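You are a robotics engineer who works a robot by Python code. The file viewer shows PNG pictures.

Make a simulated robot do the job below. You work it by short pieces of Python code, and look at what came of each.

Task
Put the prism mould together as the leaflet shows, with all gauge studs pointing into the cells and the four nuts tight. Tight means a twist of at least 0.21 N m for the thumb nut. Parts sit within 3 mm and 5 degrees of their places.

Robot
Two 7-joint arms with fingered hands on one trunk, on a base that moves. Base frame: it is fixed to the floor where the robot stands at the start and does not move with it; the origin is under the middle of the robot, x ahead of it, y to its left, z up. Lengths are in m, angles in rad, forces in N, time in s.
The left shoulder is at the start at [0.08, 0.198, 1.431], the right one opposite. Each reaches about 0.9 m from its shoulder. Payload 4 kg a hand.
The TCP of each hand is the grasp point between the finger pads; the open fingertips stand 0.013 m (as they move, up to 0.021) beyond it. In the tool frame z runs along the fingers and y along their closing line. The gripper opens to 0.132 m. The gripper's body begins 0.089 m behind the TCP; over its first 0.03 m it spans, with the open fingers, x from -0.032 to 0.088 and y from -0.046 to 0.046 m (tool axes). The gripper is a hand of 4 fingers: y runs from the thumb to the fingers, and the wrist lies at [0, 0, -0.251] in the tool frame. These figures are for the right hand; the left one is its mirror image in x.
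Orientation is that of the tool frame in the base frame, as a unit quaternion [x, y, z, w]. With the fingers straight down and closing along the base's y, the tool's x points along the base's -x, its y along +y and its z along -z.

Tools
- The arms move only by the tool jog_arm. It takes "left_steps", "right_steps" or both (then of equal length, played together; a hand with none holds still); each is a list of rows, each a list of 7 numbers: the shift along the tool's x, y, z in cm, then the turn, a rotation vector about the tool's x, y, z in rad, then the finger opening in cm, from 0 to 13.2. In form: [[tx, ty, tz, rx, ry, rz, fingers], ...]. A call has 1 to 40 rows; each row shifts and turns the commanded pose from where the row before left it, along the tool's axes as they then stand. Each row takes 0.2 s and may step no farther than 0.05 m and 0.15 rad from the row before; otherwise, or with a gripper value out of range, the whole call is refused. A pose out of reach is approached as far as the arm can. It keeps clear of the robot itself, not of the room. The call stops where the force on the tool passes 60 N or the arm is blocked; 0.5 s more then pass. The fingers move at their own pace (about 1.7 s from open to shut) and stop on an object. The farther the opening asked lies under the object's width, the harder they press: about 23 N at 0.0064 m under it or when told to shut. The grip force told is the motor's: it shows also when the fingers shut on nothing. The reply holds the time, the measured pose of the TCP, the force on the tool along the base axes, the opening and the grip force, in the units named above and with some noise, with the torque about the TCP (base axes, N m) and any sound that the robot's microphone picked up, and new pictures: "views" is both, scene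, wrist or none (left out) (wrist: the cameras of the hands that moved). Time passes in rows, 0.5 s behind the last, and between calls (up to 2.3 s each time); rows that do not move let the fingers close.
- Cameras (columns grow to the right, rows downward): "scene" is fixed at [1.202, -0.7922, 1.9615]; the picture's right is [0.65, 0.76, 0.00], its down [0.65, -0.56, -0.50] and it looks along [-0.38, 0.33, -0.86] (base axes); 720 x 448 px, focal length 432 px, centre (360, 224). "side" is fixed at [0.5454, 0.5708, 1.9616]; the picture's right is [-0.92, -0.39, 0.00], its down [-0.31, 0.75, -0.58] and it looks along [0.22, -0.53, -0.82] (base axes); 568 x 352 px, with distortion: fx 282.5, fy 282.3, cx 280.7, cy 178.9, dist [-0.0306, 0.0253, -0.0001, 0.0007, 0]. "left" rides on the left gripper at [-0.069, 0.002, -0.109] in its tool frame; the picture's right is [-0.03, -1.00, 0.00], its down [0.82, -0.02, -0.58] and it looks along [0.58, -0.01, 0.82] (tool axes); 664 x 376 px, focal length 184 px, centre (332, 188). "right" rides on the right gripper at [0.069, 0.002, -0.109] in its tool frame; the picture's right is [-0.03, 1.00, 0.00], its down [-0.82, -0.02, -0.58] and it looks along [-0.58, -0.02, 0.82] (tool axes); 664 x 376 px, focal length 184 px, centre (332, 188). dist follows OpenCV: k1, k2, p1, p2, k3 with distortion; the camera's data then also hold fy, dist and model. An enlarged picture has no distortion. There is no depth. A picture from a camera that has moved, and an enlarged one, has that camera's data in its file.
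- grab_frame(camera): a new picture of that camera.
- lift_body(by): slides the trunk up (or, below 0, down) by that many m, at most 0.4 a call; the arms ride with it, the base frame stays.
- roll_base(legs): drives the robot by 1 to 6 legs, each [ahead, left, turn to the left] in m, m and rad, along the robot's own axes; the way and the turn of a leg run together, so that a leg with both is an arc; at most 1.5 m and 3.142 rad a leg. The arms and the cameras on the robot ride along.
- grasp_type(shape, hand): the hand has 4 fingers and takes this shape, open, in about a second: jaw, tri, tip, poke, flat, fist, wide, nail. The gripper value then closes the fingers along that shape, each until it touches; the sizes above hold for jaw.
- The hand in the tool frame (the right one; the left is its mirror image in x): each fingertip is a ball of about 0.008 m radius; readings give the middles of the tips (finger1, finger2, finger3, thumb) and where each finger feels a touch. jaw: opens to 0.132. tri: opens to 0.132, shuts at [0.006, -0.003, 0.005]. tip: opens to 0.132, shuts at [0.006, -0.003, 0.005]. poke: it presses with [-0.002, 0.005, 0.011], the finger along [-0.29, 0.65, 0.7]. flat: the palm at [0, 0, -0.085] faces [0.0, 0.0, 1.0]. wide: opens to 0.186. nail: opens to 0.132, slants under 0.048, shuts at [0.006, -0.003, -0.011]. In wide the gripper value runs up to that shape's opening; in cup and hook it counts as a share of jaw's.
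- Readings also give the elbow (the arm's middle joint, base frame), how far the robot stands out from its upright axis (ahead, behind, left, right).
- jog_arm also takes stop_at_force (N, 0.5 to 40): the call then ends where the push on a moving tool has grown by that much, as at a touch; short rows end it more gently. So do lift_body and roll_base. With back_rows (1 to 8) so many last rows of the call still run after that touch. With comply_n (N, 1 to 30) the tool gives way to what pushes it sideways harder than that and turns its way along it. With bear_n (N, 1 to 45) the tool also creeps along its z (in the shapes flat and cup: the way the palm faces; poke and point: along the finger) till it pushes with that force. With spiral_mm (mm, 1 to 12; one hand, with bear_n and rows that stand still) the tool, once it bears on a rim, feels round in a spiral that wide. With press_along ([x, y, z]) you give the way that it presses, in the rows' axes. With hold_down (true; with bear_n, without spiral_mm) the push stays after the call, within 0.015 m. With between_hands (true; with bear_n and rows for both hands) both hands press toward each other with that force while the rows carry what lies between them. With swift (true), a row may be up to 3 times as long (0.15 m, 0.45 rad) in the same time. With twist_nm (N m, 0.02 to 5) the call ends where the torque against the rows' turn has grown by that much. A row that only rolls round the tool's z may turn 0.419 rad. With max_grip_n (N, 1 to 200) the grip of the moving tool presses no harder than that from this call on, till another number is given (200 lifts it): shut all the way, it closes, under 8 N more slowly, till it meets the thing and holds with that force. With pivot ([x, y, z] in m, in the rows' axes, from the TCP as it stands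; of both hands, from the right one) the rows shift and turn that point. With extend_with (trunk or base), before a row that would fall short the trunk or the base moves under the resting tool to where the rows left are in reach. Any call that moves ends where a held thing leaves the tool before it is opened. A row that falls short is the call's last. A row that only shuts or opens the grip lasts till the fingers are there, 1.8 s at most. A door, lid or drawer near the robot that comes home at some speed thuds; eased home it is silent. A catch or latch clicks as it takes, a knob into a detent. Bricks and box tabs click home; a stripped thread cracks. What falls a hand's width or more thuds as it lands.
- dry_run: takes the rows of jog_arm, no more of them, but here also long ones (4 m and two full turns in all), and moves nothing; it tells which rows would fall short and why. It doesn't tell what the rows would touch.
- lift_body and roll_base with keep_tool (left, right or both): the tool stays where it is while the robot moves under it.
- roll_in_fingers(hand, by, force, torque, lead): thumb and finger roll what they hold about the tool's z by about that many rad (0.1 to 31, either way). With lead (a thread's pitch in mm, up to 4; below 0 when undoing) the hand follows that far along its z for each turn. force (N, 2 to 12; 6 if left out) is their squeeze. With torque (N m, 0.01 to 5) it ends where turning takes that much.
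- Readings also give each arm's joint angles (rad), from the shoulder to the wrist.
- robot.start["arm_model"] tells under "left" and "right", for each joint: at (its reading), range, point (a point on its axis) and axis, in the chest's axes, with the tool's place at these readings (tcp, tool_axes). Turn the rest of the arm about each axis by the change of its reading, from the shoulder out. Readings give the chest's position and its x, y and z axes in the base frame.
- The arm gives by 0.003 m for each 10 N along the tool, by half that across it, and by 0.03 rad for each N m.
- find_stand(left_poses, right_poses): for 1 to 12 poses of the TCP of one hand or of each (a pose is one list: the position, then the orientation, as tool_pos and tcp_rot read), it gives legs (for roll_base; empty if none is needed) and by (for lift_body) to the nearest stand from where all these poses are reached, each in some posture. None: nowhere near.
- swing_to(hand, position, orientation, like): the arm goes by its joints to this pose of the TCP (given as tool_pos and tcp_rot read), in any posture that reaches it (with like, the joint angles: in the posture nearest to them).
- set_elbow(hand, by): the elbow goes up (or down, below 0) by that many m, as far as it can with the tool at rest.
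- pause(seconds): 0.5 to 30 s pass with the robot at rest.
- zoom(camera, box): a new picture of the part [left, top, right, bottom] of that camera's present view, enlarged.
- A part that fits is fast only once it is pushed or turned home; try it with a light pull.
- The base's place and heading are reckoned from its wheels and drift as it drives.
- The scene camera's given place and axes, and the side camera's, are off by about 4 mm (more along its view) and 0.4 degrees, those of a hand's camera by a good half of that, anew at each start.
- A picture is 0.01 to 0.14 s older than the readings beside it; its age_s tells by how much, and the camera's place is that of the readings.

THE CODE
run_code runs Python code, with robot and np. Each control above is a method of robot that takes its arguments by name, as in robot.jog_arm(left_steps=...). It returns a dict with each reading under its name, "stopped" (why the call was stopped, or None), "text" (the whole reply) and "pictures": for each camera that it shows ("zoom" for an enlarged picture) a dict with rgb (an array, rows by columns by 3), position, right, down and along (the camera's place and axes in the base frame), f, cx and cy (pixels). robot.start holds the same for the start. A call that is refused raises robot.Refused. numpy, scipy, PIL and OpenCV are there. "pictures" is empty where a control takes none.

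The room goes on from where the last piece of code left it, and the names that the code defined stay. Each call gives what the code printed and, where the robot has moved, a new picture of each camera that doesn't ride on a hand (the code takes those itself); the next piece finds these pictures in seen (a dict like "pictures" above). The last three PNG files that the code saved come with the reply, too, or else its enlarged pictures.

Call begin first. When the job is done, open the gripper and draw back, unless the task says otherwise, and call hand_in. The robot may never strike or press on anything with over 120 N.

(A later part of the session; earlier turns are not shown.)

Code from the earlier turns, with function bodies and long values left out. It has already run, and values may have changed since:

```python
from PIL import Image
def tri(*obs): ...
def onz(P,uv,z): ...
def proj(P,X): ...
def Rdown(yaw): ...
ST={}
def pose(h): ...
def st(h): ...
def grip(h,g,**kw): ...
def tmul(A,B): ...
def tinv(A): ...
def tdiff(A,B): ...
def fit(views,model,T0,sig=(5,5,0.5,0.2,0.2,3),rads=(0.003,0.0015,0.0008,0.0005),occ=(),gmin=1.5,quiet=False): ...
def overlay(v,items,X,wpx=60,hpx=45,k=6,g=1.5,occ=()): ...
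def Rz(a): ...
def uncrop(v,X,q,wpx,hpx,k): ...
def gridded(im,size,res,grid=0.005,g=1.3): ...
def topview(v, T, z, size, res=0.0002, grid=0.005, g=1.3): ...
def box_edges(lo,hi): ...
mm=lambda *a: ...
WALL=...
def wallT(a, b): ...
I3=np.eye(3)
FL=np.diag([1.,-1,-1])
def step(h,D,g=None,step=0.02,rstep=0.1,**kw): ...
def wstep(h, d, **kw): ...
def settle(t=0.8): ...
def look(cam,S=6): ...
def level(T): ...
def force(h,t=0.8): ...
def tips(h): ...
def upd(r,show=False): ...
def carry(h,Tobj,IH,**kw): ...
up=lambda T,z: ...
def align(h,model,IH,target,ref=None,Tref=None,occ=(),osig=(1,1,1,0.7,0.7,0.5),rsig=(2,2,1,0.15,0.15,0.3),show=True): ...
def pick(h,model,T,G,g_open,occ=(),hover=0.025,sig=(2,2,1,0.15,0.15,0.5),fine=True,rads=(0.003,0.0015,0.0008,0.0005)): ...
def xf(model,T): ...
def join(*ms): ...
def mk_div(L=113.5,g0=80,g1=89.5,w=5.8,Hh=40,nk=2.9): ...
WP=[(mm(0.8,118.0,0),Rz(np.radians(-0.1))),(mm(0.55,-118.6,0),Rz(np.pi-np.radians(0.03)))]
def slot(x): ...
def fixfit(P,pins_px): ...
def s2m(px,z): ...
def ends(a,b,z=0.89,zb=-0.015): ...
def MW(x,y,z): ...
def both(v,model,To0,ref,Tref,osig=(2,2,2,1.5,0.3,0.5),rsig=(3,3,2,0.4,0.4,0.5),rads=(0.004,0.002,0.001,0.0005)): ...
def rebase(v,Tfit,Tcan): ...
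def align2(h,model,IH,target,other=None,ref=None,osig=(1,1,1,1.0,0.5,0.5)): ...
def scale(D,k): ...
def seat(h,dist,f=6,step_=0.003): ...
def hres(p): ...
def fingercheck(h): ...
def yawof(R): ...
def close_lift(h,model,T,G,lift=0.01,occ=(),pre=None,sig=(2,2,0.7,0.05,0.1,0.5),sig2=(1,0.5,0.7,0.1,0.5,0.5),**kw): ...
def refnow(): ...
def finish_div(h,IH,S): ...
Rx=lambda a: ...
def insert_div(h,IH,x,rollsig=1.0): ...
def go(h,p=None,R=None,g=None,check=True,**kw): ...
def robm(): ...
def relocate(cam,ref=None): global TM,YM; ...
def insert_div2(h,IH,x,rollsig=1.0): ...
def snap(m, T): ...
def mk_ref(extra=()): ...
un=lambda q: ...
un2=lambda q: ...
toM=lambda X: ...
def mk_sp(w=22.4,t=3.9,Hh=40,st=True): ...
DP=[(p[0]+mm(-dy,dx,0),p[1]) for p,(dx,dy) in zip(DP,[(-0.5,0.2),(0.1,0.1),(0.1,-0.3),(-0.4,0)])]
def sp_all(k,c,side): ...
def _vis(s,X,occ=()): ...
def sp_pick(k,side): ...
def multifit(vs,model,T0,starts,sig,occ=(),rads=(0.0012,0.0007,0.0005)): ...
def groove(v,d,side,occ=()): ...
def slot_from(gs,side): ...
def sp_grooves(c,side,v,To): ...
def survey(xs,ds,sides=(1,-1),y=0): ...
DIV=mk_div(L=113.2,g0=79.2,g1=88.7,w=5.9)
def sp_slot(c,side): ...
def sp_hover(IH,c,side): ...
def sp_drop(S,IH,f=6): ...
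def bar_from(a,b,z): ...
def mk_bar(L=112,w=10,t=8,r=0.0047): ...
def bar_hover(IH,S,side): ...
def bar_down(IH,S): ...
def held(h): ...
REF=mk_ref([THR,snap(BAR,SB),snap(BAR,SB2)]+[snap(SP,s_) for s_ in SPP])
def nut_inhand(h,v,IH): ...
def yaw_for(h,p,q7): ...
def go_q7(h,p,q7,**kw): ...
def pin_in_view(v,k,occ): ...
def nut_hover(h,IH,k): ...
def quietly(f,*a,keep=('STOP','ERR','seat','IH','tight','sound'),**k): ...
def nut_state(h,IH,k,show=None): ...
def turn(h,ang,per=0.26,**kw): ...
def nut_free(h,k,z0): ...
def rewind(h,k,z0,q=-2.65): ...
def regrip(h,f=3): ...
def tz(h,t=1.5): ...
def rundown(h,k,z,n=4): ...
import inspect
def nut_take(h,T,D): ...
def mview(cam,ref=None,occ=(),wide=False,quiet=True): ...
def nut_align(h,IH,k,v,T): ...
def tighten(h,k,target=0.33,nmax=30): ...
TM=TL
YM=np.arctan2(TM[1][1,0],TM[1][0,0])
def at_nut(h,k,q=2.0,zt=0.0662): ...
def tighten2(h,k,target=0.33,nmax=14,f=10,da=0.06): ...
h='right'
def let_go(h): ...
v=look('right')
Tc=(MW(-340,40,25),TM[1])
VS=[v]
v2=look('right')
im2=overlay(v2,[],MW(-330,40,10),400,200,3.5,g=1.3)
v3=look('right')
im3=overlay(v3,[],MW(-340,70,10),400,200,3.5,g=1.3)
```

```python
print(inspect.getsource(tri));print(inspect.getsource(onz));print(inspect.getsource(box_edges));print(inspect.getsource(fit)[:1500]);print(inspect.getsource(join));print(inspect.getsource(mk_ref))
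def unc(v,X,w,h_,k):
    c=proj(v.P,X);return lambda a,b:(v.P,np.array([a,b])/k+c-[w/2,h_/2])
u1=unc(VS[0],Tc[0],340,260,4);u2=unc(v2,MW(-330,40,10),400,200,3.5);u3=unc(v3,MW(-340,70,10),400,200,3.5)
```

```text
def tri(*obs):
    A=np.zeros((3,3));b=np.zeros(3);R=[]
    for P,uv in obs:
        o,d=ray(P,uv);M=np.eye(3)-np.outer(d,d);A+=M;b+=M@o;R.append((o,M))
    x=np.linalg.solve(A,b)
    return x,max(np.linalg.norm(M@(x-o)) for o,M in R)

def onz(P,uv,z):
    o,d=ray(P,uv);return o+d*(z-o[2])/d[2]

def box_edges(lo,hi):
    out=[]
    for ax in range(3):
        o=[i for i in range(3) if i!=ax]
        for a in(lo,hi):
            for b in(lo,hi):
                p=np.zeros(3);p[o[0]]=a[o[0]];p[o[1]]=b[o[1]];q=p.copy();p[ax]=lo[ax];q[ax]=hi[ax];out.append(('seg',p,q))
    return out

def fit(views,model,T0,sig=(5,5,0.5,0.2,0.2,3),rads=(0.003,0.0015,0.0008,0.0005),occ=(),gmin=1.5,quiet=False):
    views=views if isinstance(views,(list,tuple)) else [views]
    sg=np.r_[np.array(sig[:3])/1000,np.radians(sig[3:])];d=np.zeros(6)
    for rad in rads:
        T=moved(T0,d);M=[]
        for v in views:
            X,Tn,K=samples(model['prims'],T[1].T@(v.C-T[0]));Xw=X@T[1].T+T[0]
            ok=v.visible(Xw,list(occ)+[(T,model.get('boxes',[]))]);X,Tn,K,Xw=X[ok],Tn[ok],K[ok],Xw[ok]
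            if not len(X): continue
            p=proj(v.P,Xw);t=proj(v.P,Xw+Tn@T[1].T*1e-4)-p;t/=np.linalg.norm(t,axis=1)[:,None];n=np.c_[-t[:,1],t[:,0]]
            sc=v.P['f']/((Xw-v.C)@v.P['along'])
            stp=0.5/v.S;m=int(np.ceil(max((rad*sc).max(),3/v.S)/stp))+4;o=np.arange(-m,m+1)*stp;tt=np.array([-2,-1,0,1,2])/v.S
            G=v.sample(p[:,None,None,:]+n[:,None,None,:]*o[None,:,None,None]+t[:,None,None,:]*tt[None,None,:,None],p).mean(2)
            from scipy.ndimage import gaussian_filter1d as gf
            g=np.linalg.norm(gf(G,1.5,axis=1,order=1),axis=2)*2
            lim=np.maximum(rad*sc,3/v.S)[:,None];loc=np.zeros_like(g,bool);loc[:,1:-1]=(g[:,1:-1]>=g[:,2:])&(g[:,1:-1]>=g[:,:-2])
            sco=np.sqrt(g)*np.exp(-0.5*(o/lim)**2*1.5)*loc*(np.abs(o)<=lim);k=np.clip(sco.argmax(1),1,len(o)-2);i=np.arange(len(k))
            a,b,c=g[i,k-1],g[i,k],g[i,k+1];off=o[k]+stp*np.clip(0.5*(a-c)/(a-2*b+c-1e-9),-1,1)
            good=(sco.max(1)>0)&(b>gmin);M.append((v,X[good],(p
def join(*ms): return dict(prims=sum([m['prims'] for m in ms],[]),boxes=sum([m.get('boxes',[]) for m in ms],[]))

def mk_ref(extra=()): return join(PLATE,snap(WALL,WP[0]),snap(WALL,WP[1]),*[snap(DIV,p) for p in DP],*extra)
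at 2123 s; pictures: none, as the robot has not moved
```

```python
def TT(n,*o):
    x,e=tri(*o);print(n,toM(x),round(e*1000,1));return x
a=TT('top +x+y',u1(407,322),u2(407,264),u3(894,273))
b=TT('top +x-y',u1(960,274),u3(902,546))
c=TT('top -x+y',u1(515,722),u2(530,543))
d=TT('top -x-y',u1(909,698),u2(937,530))
TT('bot +x+y',u1(428,305),u2(440,202),u3(888,212))
TT('flange +x+y top outer',u1(397,346),u2(403,240),u3(854,190))
TT('flange +x+y bot outer',u2(406,231),u3(853,181))
TT('rib1 +y +x edge',u1(466,481),u2(475,378),u3(751,294))
TT('rib1 +y -x edge',u1(470,496),u2(479,390),u3(711,297))
TT('rib2 +y +x edge',u1(499,607),u2(513,466),u3(566,305))
TT('rib2 +y -x edge',u1(502,620),u2(516,475),u3(547,306))
for n,uv in [('lug bot +x',(703,178)),('lug bot -x',(592,184))]: print(n,toM(onz(*u3(*uv),0.85)))
print(np.linalg.norm(a-b),np.linalg.norm(a-c),np.linalg.norm(c-d),np.linalg.norm(b-d))
print([ (np.array(bx[0])*1000,np.array(bx[1])*1000) for bx in WALL['boxes']],[toM(tmul(TM,(p,I3))[0]) if np.ndim(p)==1 else p for p in []])
print(WP,DP)
```

```text
top +x+y [-271.1  122.9   26.5] 0.6
top +x-y [-262.6  -48.    25.7] 0.2
top -x+y [-431.5  115.    26.9] 0.5
top -x-y [-422.8  -55.6   27.8] 0.0
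bot +x+y [-270.7  123.5   -2.1] 1.3
flange +x+y top outer [-282.4  136.4    2.5] 0.7
flange +x+y bot outer [-282.6  136.5   -2.2] 0.1
rib1 +y +x edge [-318.8  114.2   27.8] 4.2
rib1 +y -x edge [-327.8  114.5   26.7] 0.6
rib2 +y +x edge [-373.6  111.9   26.3] 0.8
rib2 +y -x edge [-379.6  111.7   26.4] 0.7
lug bot +x [-334.4  130.1  -15. ]
lug bot -x [-373.5  128.7  -15. ]
0.17115889915900448 0.16059633506343465 0.17080463659791287 0.16035946496396772
[(array([-112.,   -4.,    0.]), array([112.,  10.,  40.])), (array([-112.,  -10.,    0.]), array([-84.6,  -3. ,  40. ])), (array([-71.4, -10. ,   0. ]), array([-32.6,  -3. ,  40. ])), (array([-19.4, -10. ,   0. ]), array([19.4, -3. , 40. ])), (array([ 32.6, -10. ,   0. ]), array([71.4, -3. , 40. ])), (array([ 84.6, -10. ,   0. ]), array([112.,  -3.,  40.]))] []
[(array([0.0008, 0.118 , 0.    ]), array([[ 1.    ,  0.0017,  0.    ],
       [-0.0017,  1.    , -0.    ],
       [-0.    ,  0.    ,  1.    ]])), (array([ 0.0006, -0.1186,  0.    ]), array([[-1.    , -0.0005,  0.    ],
       [ 0.0005, -1.    ,  0.    ],
       [ 0.    ,  0.    ,  1.    ]]))] [(array([-0.0775, -0.0007,  0.    ]), array([[ 0.0011, -1.    ,  0.    ],
       [ 1.    ,  0.0011,  0.    ],
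       [ 0.    ,  0.    ,  1.    ]])), (array([-0.0253, -0.0004,  0.    ]), array([[ 0.0023, -1.    ,  0.    ],
       [ 1.    ,  0.0023,  0.    ],
       [ 0.    ,  0.    ,  1.    ]])), (array([0.0276, 0.0001, 0.    ]), array([[ 0.0013, -1.    ,  0.    ],
       [ 1.    ,  0.0013,  0.    ],
       [ 0.    ,  0.    ,  1.    ]])), (array([ 0.0787, -0.0012,  0.    ]), array([[ 0.0014, -1.    ,  0.    ],
       [ 1.    ,  0.0014,  0.    ],
       [ 0.    ,  0.    ,  1.    ]]))]
at 2123 s; pictures: none, as the robot has not moved
```

```python
def mk_hop(LX=80.5,LY=85.6,Hh=29.5,t=6.0,ty=5.8,rx=26.0,fx=69.5,fy=99.5,ft=4.7,lx=19.5,ly=(88,96),lz=12):
    B=[(mm(-LX,s*LY if s<0 else LY-ty,0),mm(LX,-LY+ty if s<0 else LY,Hh)) for s in(-1,1)]
    pr=[]
    for b in B: pr+=box_edges(*b)
    for x0,x1 in[(-LX,-LX+t),(-rx-t/2,-rx+t/2),(rx-t/2,rx+t/2),(LX-t,LX)]:
        b=(mm(x0,-LY+ty,0),mm(x1,LY-ty,Hh));B.append(b);pr+=[e for e in box_edges(*b) if abs(e[1][1]-e[2][1])>0.01]
    for s in(-1,1):
        ys=sorted([s*LY,s*fy]);b=(mm(-fx,ys[0],0),mm(fx,ys[1],ft));B.append(b);pr+=box_edges(*b)
        ys=sorted([s*ly[0],s*ly[1]]);b=(mm(-lx,ys[0],-lz),mm(lx,ys[1],0));B.append(b);pr+=box_edges(*b)
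    return dict(prims=pr,boxes=B)
HOP=mk_hop()
TH=tmul(TM,(mm(-347,33.6,-2.7),Rz(np.radians(2.85))));ims=[]
for vv in VS:
    T,inf=fit(vv,HOP,TH,sig=(3,3,1,0.3,0.3,1),rads=(0.003,0.0015,0.0008,0.0005));print(toM(T[0]),tdiff(TM,T).round(2)[3:])
    ims.append(overlay(vv,[(HOP,T)],T[0],200,140,4.5,g=1.4))
Image.fromarray(np.hstack(ims[:2])).save('a.png');Image.fromarray(overlay(v3,[(HOP,T)],T[0]+T[1]@mm(0,50,0),150,110,9,g=1.6)).save('b.png')
```

```text
fit n=862 inl=0.83 med=0.19 d [ 0.31  0.32  1.48 -0.07  0.25 -0.06]
[-346.7   33.9   -1.2] [-0.07  0.25  2.79]
fit n=621 inl=0.76 med=0.11 d [-0.72 -0.36 -0.07 -0.17  0.02  0.03]
[-347.7   33.2   -2.8] [-0.17  0.02  2.88]
fit n=647 inl=0.70 med=0.14 d [-0.02  0.04 -0.47  0.31  0.01 -0.14]
[-347.    33.6   -3.2] [0.31 0.01 2.71]
at 2123 s; pictures: a.png, b.png
```

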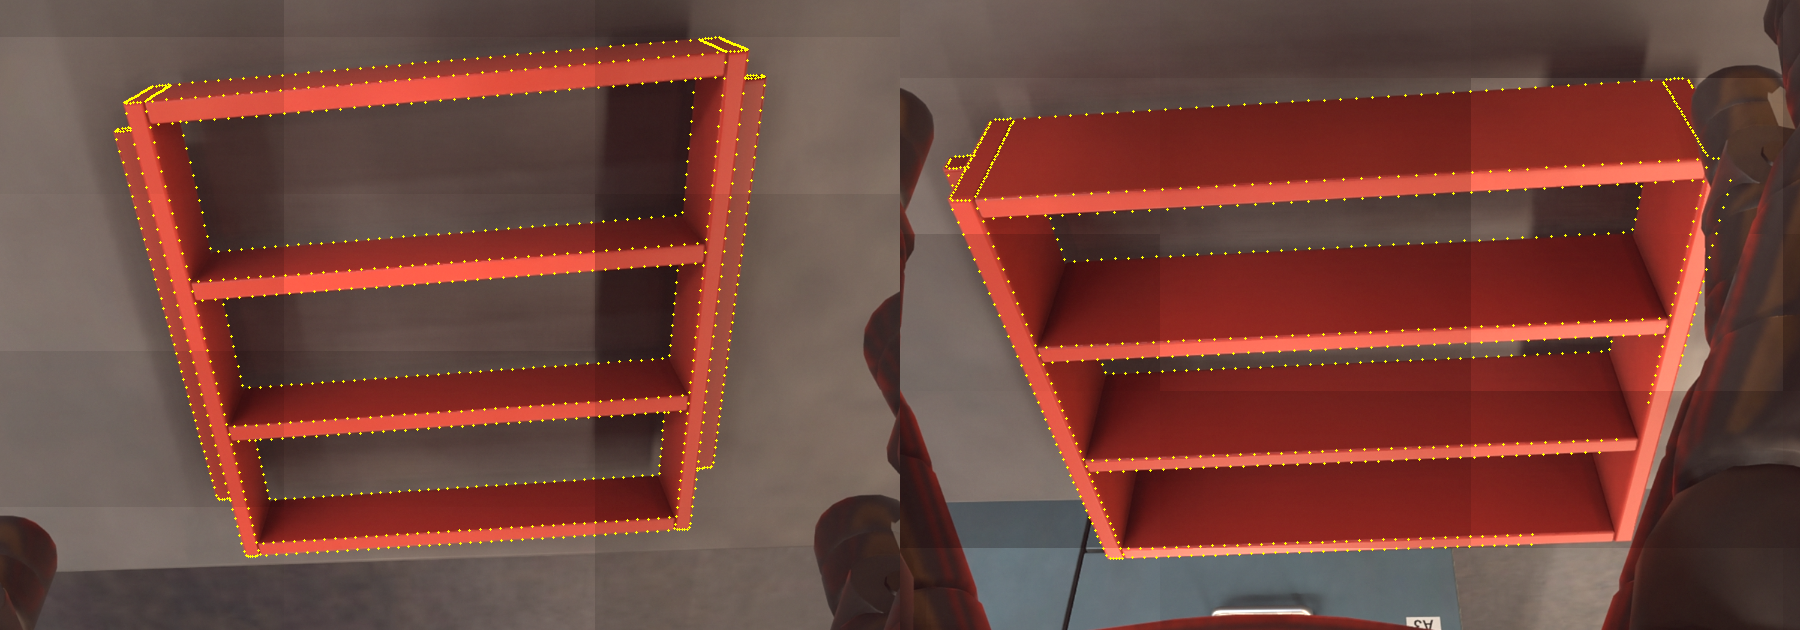

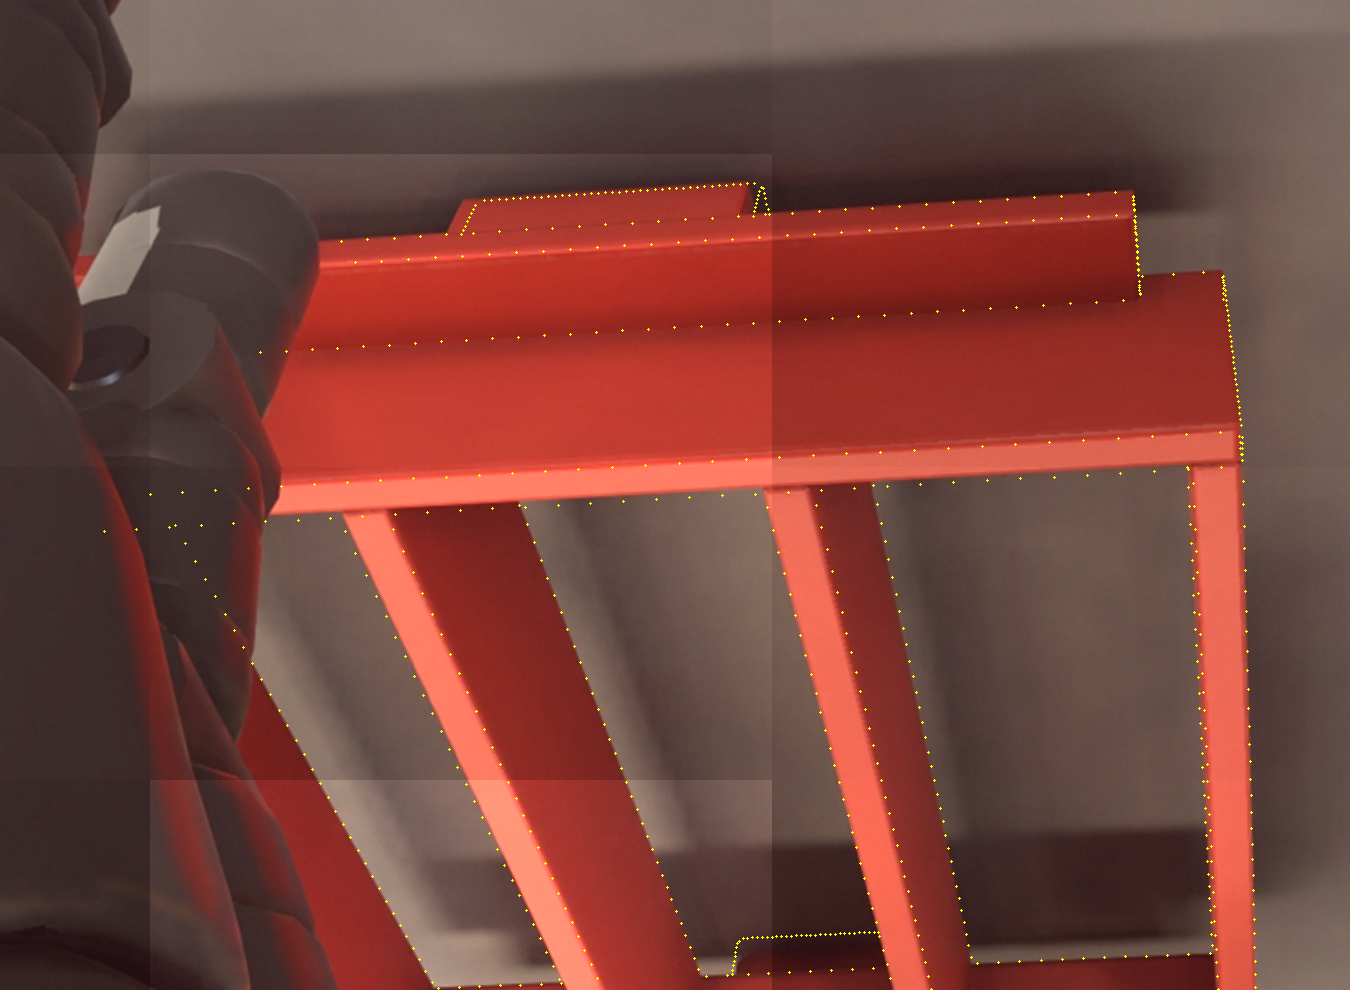

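```python
TH_M=(mm(-347,33.6,-2.7),Rz(np.radians(2.8)))
go('right',MW(-277,34,130),Rdown(YM-np.pi/2),g=7.6)
r=upd(robot.roll_base(legs=[[0.07,0,0]]));print(robm())
GH=(mm(0,0,29.5-3),Rz(np.pi/2)@FL)
TH=tmul(TM,TH_M);H=tmul(TH,GH);print(np.degrees(yawof(H[1])-YM))
go('right',H[0]+[0,0,0.09],H[1],g=7.6);settle();v=look('right')
T,inf,out=multifit(v,HOP,TH,[(dx,dy,0,0,0,0) for dx in(-4,0,4) for dy in(-4,0,4)],(4,4,1,0.3,0.3,1),rads=(0.003,0.0015,0.0008,0.0005));print(toM(T[0]),inf['inl'])
Image.fromarray(overlay(v,[(HOP,T)],T[0],300,240,4,g=1.3)).save('a.png');st('right')
```

```text
(array([0.223, 0.061]), np.float64(182.7))
-87.2
[-348.3   33.7   -2. ] 0.7839335180055401
Traceback (most recent call last):
  File "code153", line 8, in <module>
    Image.fromarray(overlay(v,[(HOP,T)],T[0],300,240,4,g=1.3)).save('a.png');st('right')
                                                                             ~~^^^^^^^^^
  File "code12", line 34, in st
    print(h,'p',p,'uv',uv(p)[:2],'yaw %.2f'%np.degrees(np.arctan2(-R[0,1],R[1,1])),'z',R[:,2],'F',ST[h+'_ft_force'],'T',ST[h+'_wrist_torque'],'gap',ST[h+'_finger_gap'],ST[h+'_finger_force'],'q',ST[h+'_joint angles'])
                       ~~^^^
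TypeError: 'tuple' object is not callable
at 2130 s; pictures: scene, side, a.png
```

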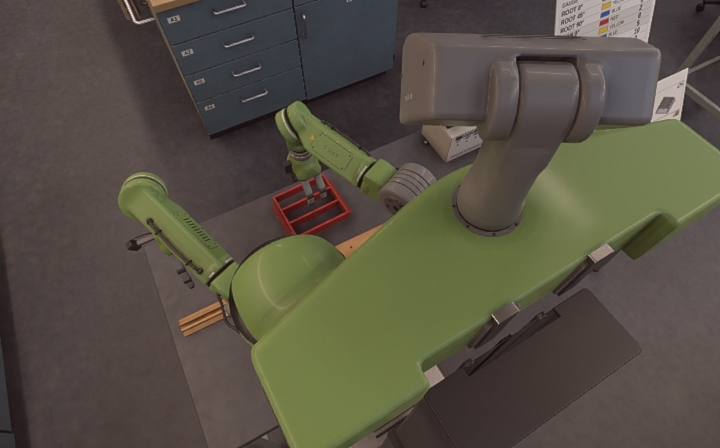

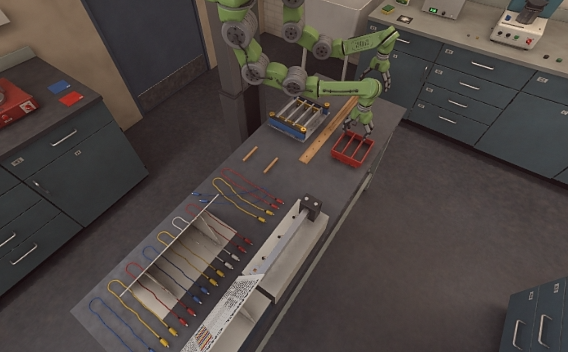

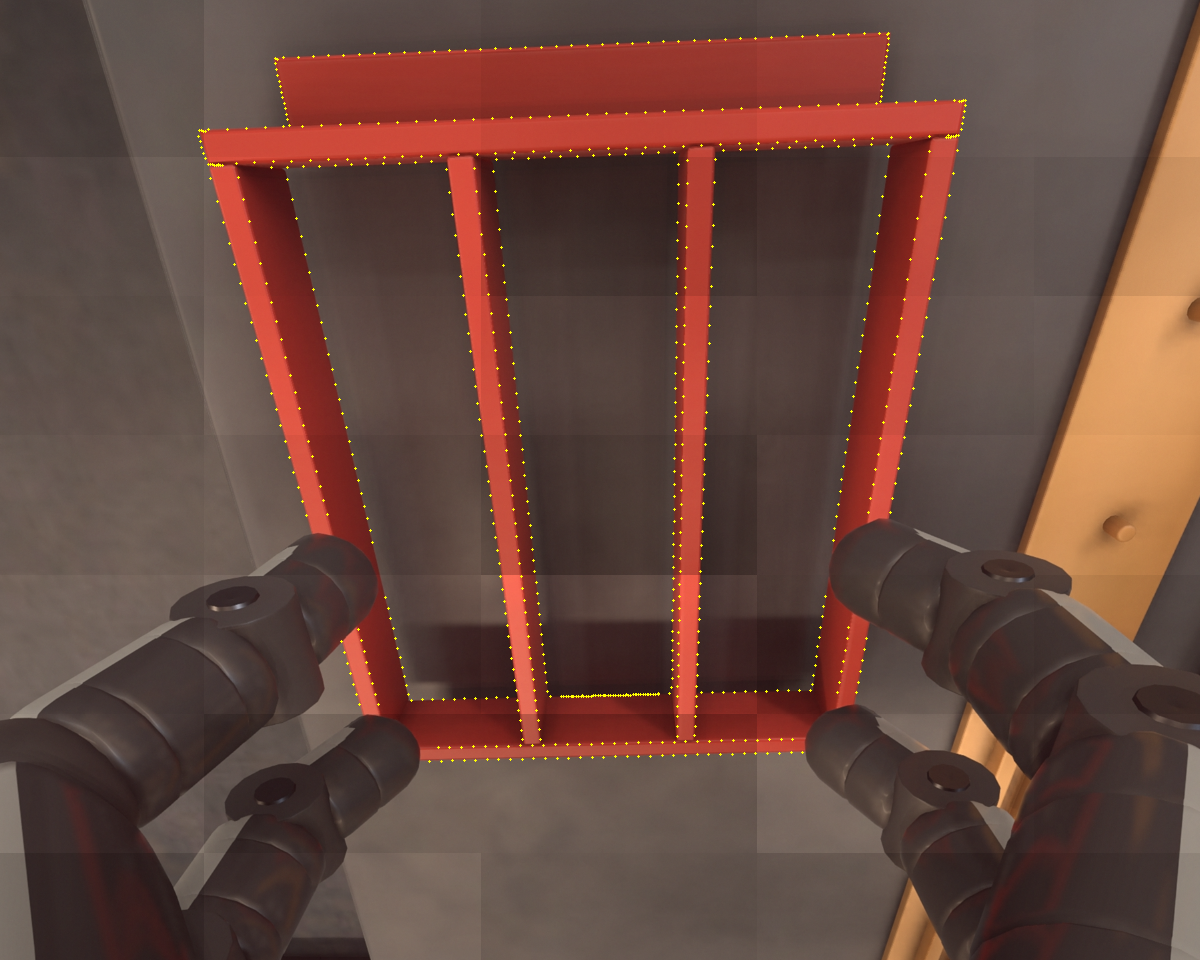

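```python
def st(h):
    p,R=pose(h);print(h,'M',toM(p),'yaw %.2f'%np.degrees(yawof(R)-YM),'z',R[:,2],'F',ST[h+'_ft_force'],'T',ST[h+'_wrist_torque'],'gap',ST[h+'_finger_gap'],ST[h+'_finger_force'],'q',ST[h+'_joint angles'])
HOP=mk_hop(t=5.6,ty=5.5,LY=85.5,LX=80.4)
h='right'
v,T,D=pick(h,HOP,T,GH,7.4,sig=(2,2,1,0.2,0.2,0.5))
r=step(h,D,step=0.004,stop_at_force=4);settle()
v=look(h);T,inf=fit(v,HOP,T,sig=(1,1,1,0.2,0.2,0.5));print('hop in tool',tdiff(tinv(GH),tmul(tinv(v.Tt),T)).round(2));st(h);print(ST.get('right_touch'))
Image.fromarray(overlay(v,[(HOP,T)],T[0],400,300,3,g=1.3)).save('a.png')
```

```text
fit n=634 inl=0.90 med=0.07 d [ 0.33  0.35 -0.2  -0.02 -0.06  0.13]
fit n=618 inl=0.89 med=0.08 d [ 0.37  0.42  0.18 -0.03 -0.03 -0.2 ]
to grasp [ 0.45  0.28 18.37 -0.01  0.03  0.27]
fit n=593 inl=0.88 med=0.08 d [-0.04  0.09 -0.91 -0.1  -0.02  0.14]
hop in tool [-1.3   0.2   0.86 -0.11 -0.14  0.06]
right M [-346.8   33.8   22.7] yaw -87.24 z [ 0.0003  0.0028 -1.    ] F [-0.6, -0.5, 0.5] T [0.0, 0.0, 0.0] gap 0.0736 0.0 q [-0.386, 0.429, 0.494, 0.557, 2.583, 1.784, -0.169]
None
at 2136 s; pictures: scene, side, a.png
```

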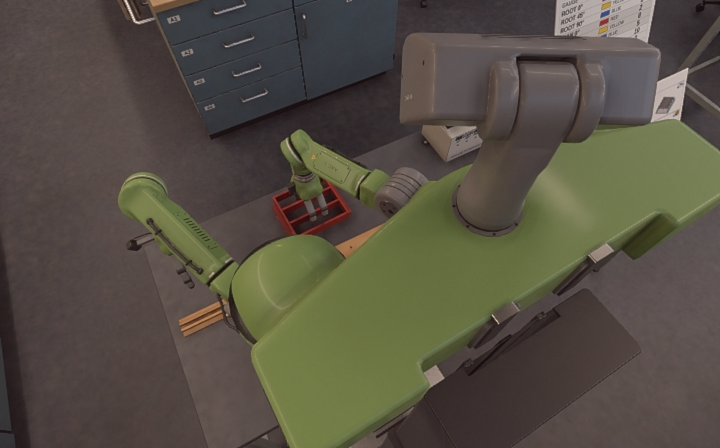

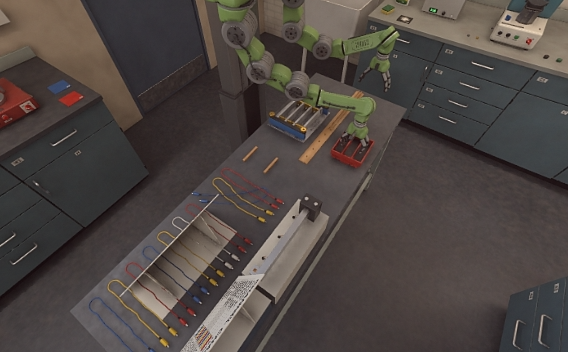

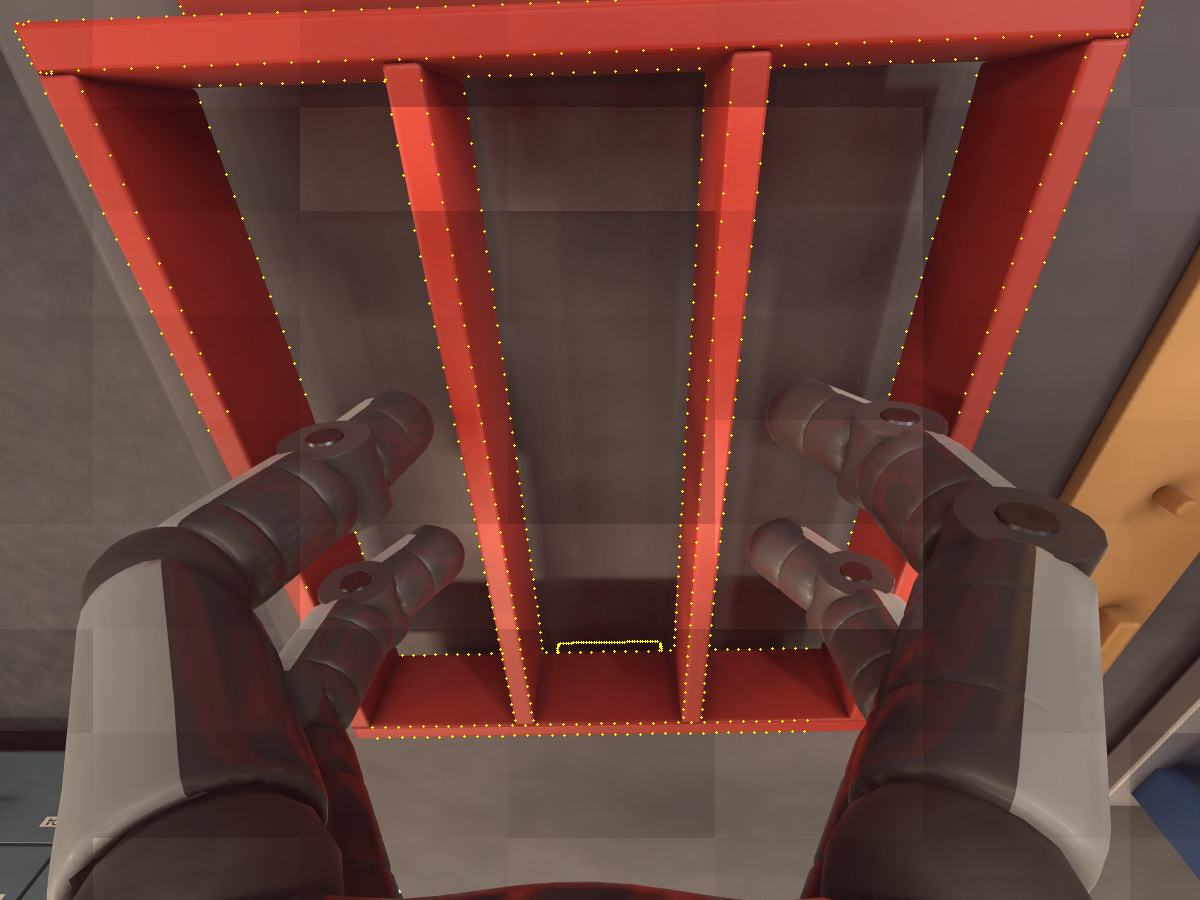

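```python
F0=force(h,1.5)[0]
grip(h,6.2);grip(h,0,max_grip_n=18);settle(1.0);st(h);print(ST.get('right_touch'))
v=look(h);T,inf=fit(v,HOP,T,sig=(1,1,1,0.2,0.2,0.5));IH=tmul(tinv(v.Tt),T);print('hop in tool',tdiff(tinv(GH),IH).round(2))
wstep(h,[0,0,0.012],step=0.003);F1,T1=force(h,2);print('load',F1-F0,T1)
v=look(h);T,inf=fit(v,HOP,tmul(v.Tt,IH),sig=(1,1,1,1,1,0.5));IH=tmul(tinv(v.Tt),T);print('hop in tool',tdiff(tinv(GH),IH).round(2))
Image.fromarray(overlay(v,[(HOP,T)],T[0],400,300,3,g=1.3)).save('a.png')
```

```text
right M [-346.8   34.4   21.8] yaw -87.24 z [ 0.0007  0.0056 -1.    ] F [1.2, 0.3, 0.0] T [0.03, 0.02, -0.01] gap 0.0525 18.0 q [-0.386, 0.429, 0.494, 0.555, 2.583, 1.784, -0.169]
[[0.0173, 0.0291, 0.0048], [-0.0183, 0.0295, 0.0048], [-0.0187, -0.0298, 0.0056], [0.0186, -0.0292, 0.0058]]
fit n=578 inl=0.88 med=0.08 d [ 1.18 -0.02 -0.04 -0.01 -0.01  0.13]
hop in tool [-0.22  0.18  1.38 -0.17 -0.13  0.18]
load [-0.7 -1.  -0.7] [-0.01 -0.01 -0.02]
fit n=578 inl=0.85 med=0.10 d [-0.   -0.1  -0.05 -0.2   0.02 -0.01]
hop in tool [-0.22  0.08  1.33 -0.37 -0.11  0.17]
at 2146 s; pictures: scene, side, a.png
```

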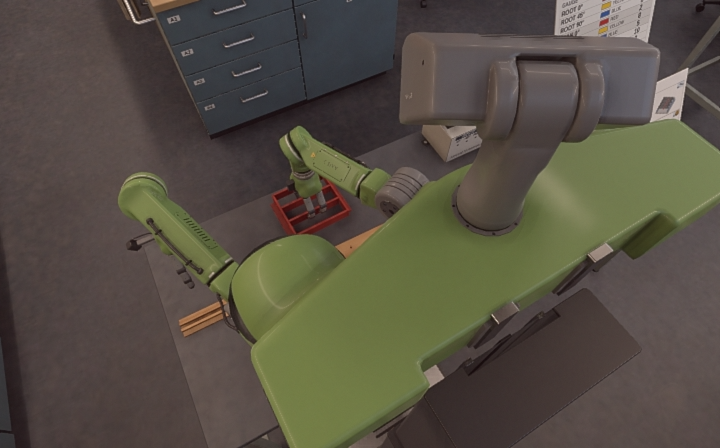

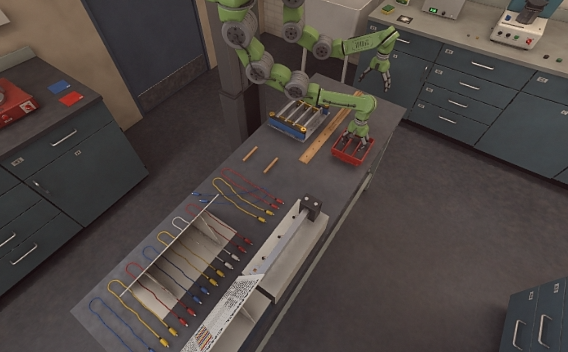

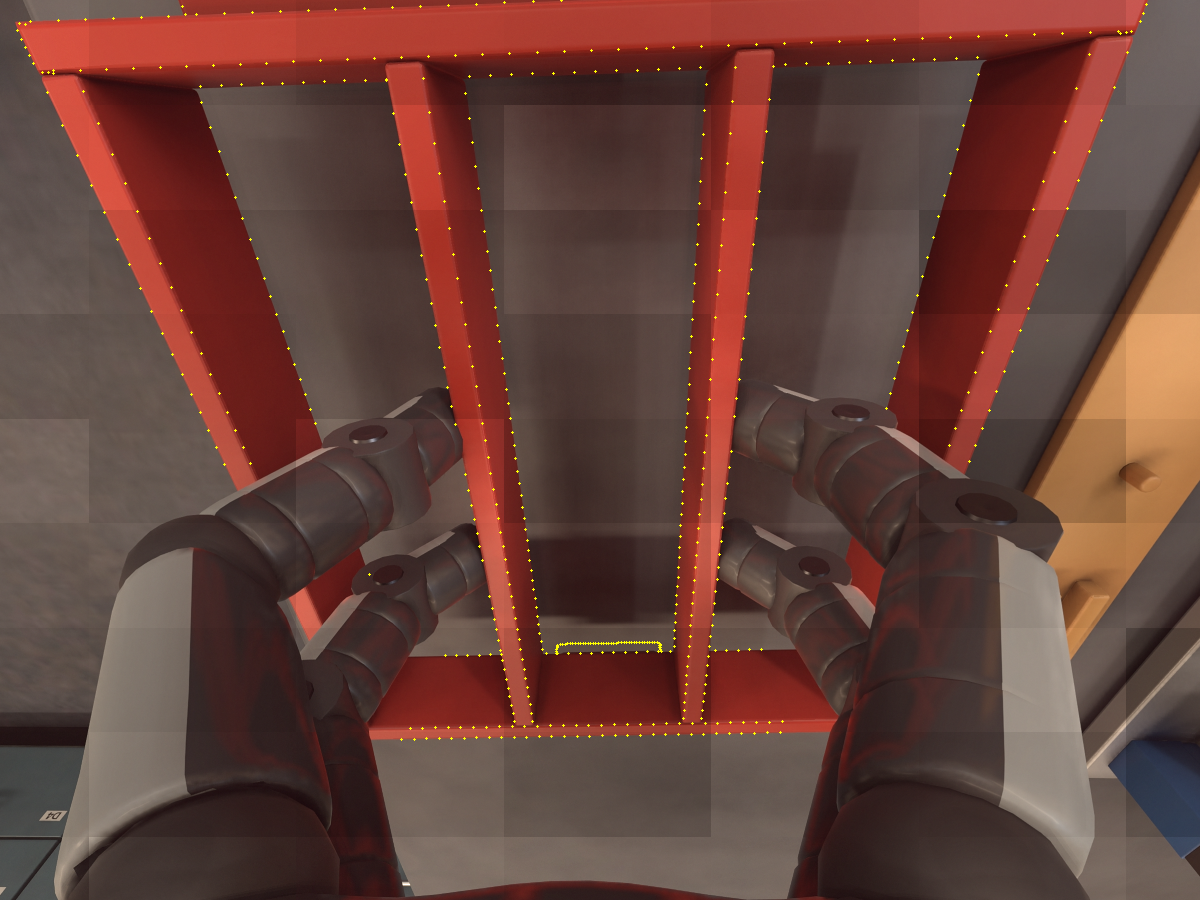

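```python
wstep(h,[0,0,0.11],step=0.01)
go(h,MW(-160,10,145),Rdown(YM-np.pi/2),step=0.015)
r=upd(robot.roll_base(legs=[[-0.15,0,0]]));print(robm());st(h);st('left')
v=look(h);T,inf=fit(v,HOP,tmul(v.Tt,IH),sig=(1,1,1,1,1,0.5));IH=tmul(tinv(v.Tt),T);print('hop in tool',tdiff(tinv(GH),IH).round(2))
go('left',MW(0,-230,120),Rdown(YM-np.pi/2));st('left')
v,T=relocate('left',REF);print(robm())
Th=tmul(pose(h),IH)
Image.fromarray(overlay(v,[(REF,T),(HOP,Th)],MW(0,0,70),360,260,3.5,g=1.3)).save('a.png')
```

```text
(array([0.37 , 0.068]), np.float64(182.8))
right M [ -9.3  15.3 146.6] yaw -90.02 z [-0.0052  0.0036 -1.    ] F [0.9, -0.4, -1.4] T [-0.01, 0.0, 0.0] gap 0.0526 17.6 q [-0.654, -0.419, 1.269, 1.061, 2.185, 2.456, -0.255]
left M [-114.9 -301.4  159.4] yaw -90.68 z [-0.0028  0.0004 -1.    ] F [-0.6, -0.4, 0.1] T [0.03, -0.04, -0.03] gap 0.1318 0.1 q [0.335, -0.002, 0.915, 1.058, 2.089, 2.587, -1.445]
fit n=579 inl=0.92 med=0.06 d [-0.04 -0.41 -0.19  0.19 -0.02 -0.01]
hop in tool [-0.25 -0.33  1.14 -0.18 -0.12  0.16]
left M [   0.8 -230.2  122.8] yaw -90.11 z [-0.0072 -0.0004 -1.    ] F [0.5, -0.6, 0.2] T [0.01, -0.01, 0.0] gap 0.1318 0.1 q [0.262, -0.539, 0.986, 1.527, 2.093, 2.583, -1.36]
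relocate 2643 0.43 [-3.61  0.18 -0.18  0.07 -0.27 -0.37] [0.03 0.12 0.09 0.03 0.04 0.02]
(array([0.373, 0.07 ]), np.float64(183.2))
at 2157 s; pictures: scene, side, a.png
```

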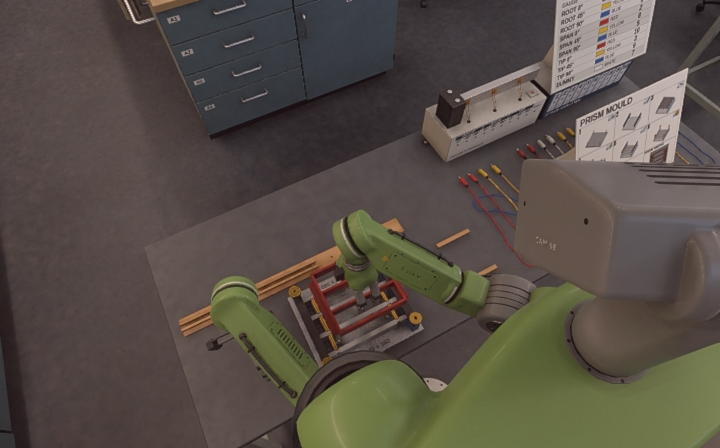

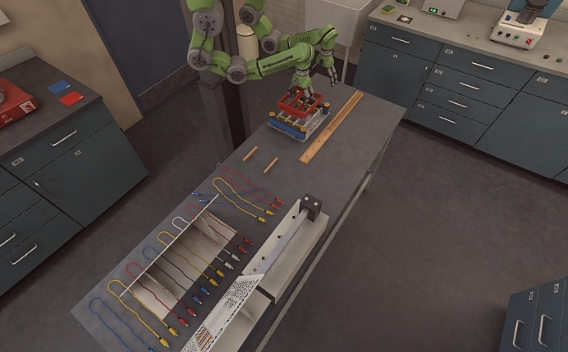

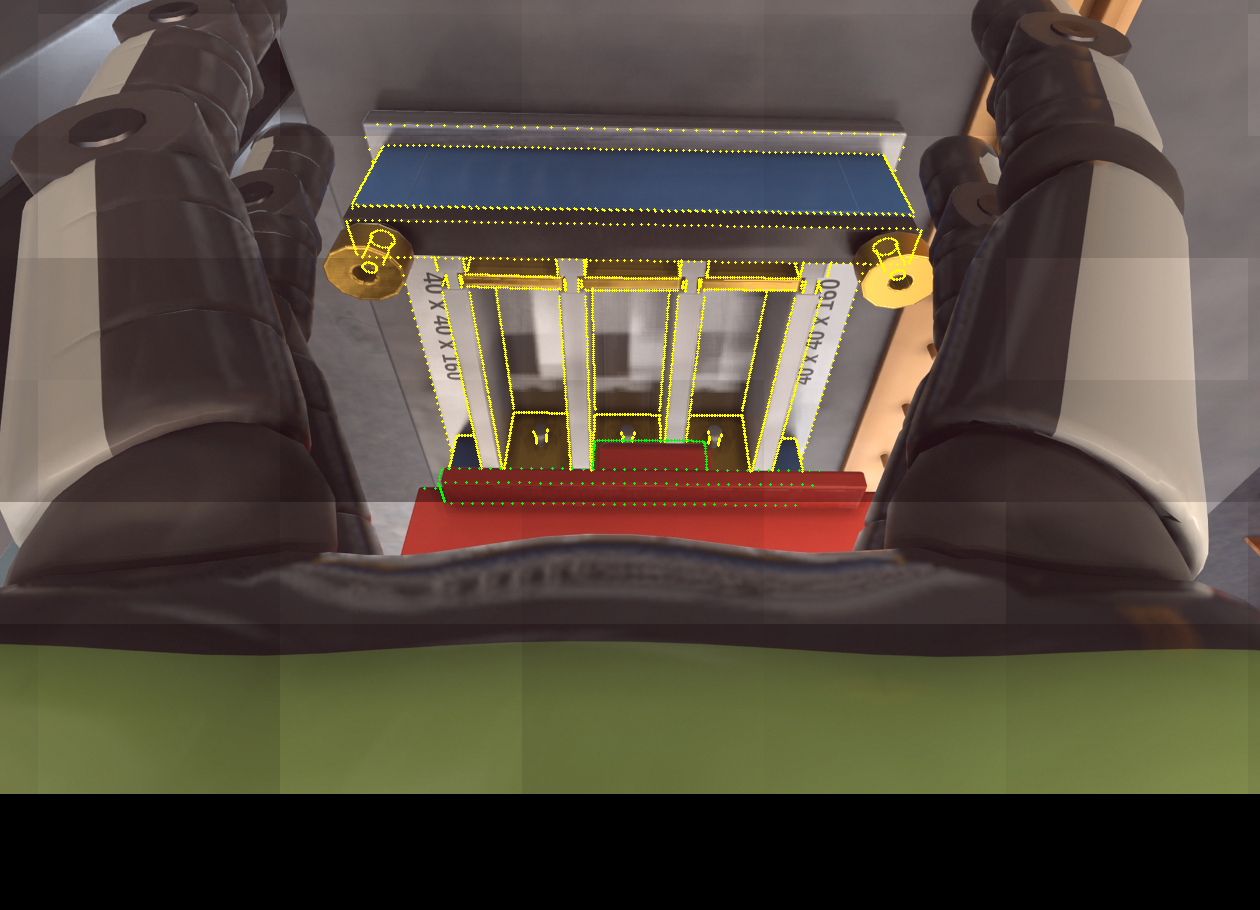

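```python
print([(np.round(b[0]*1000,1),np.round(b[1]*1000,1)) for b in DIV['boxes']])
TGT=(mm(1.1,-0.2,40),I3)
carry(h,tmul(TM,(mm(1.1,-0.2,80),I3)),IH);settle()
def hop_meas(show=True):
    global IH
    out={}
    for cam in('right','left'):
        Th=tmul(pose(h),IH)
        v=quietly(mview,cam,REF,occ=[(Th,HOP['boxes'])],keep=())
        T0=tmul(v.Tt,IH) if cam==h else tmul(TM,tmul(tinv(v.raw),Th))
        T,inf,_=multifit(v,HOP,T0,[(0,0,0,0,0,0)] if cam==h else [(dx,dy,dz,0,0,0) for dx,dy,dz in[(0,0,0),(2,0,0),(-2,0,0),(0,2,0),(0,-2,0),(0,0,2),(0,0,-2)]],(2,2,2,0.5,0.5,0.5),rads=(0.003,0.0015,0.0008,0.0005))
        if cam==h: IH=tmul(tinv(v.Tt),T)
        e=tdiff(tmul(TM,TGT),T);print(cam,'ref inl %.2f'%v.inl,'hop inl %.2f'%inf['inl'],'err',e.round(2),'sd',inf['sd'].round(2));out[cam]=(v,T,e)
    if show:
        Image.fromarray(overlay(out['right'][0],[(REF,TM),(HOP,out['right'][1])],MW(0,10,60),400,300,3,g=1.3)).save('a.png')
        Image.fromarray(overlay(out['left'][0],[(REF,TM),(HOP,out['left'][1])],MW(0,-80,60),200,130,6,g=1.3)).save('b.png')
    return out
o=hop_meas()
```

```text
[(array([-79.2,  -5.9,   0. ]), array([79.2,  5.9, 40. ])), (array([-113.2,   -2.9,    0. ]), array([113.2,   2.9,  40. ])), (array([88.7, -5.9,  0. ]), array([113.2,   5.9,  40. ])), (array([-113.2,   -5.9,    0. ]), array([-88.7,   5.9,  40. ]))]
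right ref inl 0.66 hop inl 0.93 err [-3.39  0.79 41.01  0.48 -0.04 -0.02] sd [0.04 0.04 0.07 0.06 0.08 0.03]
left ref inl 0.50 hop inl 0.70 err [-3.33  0.83 41.35  0.18  0.17 -0.1 ] sd [0.09 0.37 0.2  0.18 0.08 0.08]
at 2159 s; pictures: scene, side, a.png, b.png
```

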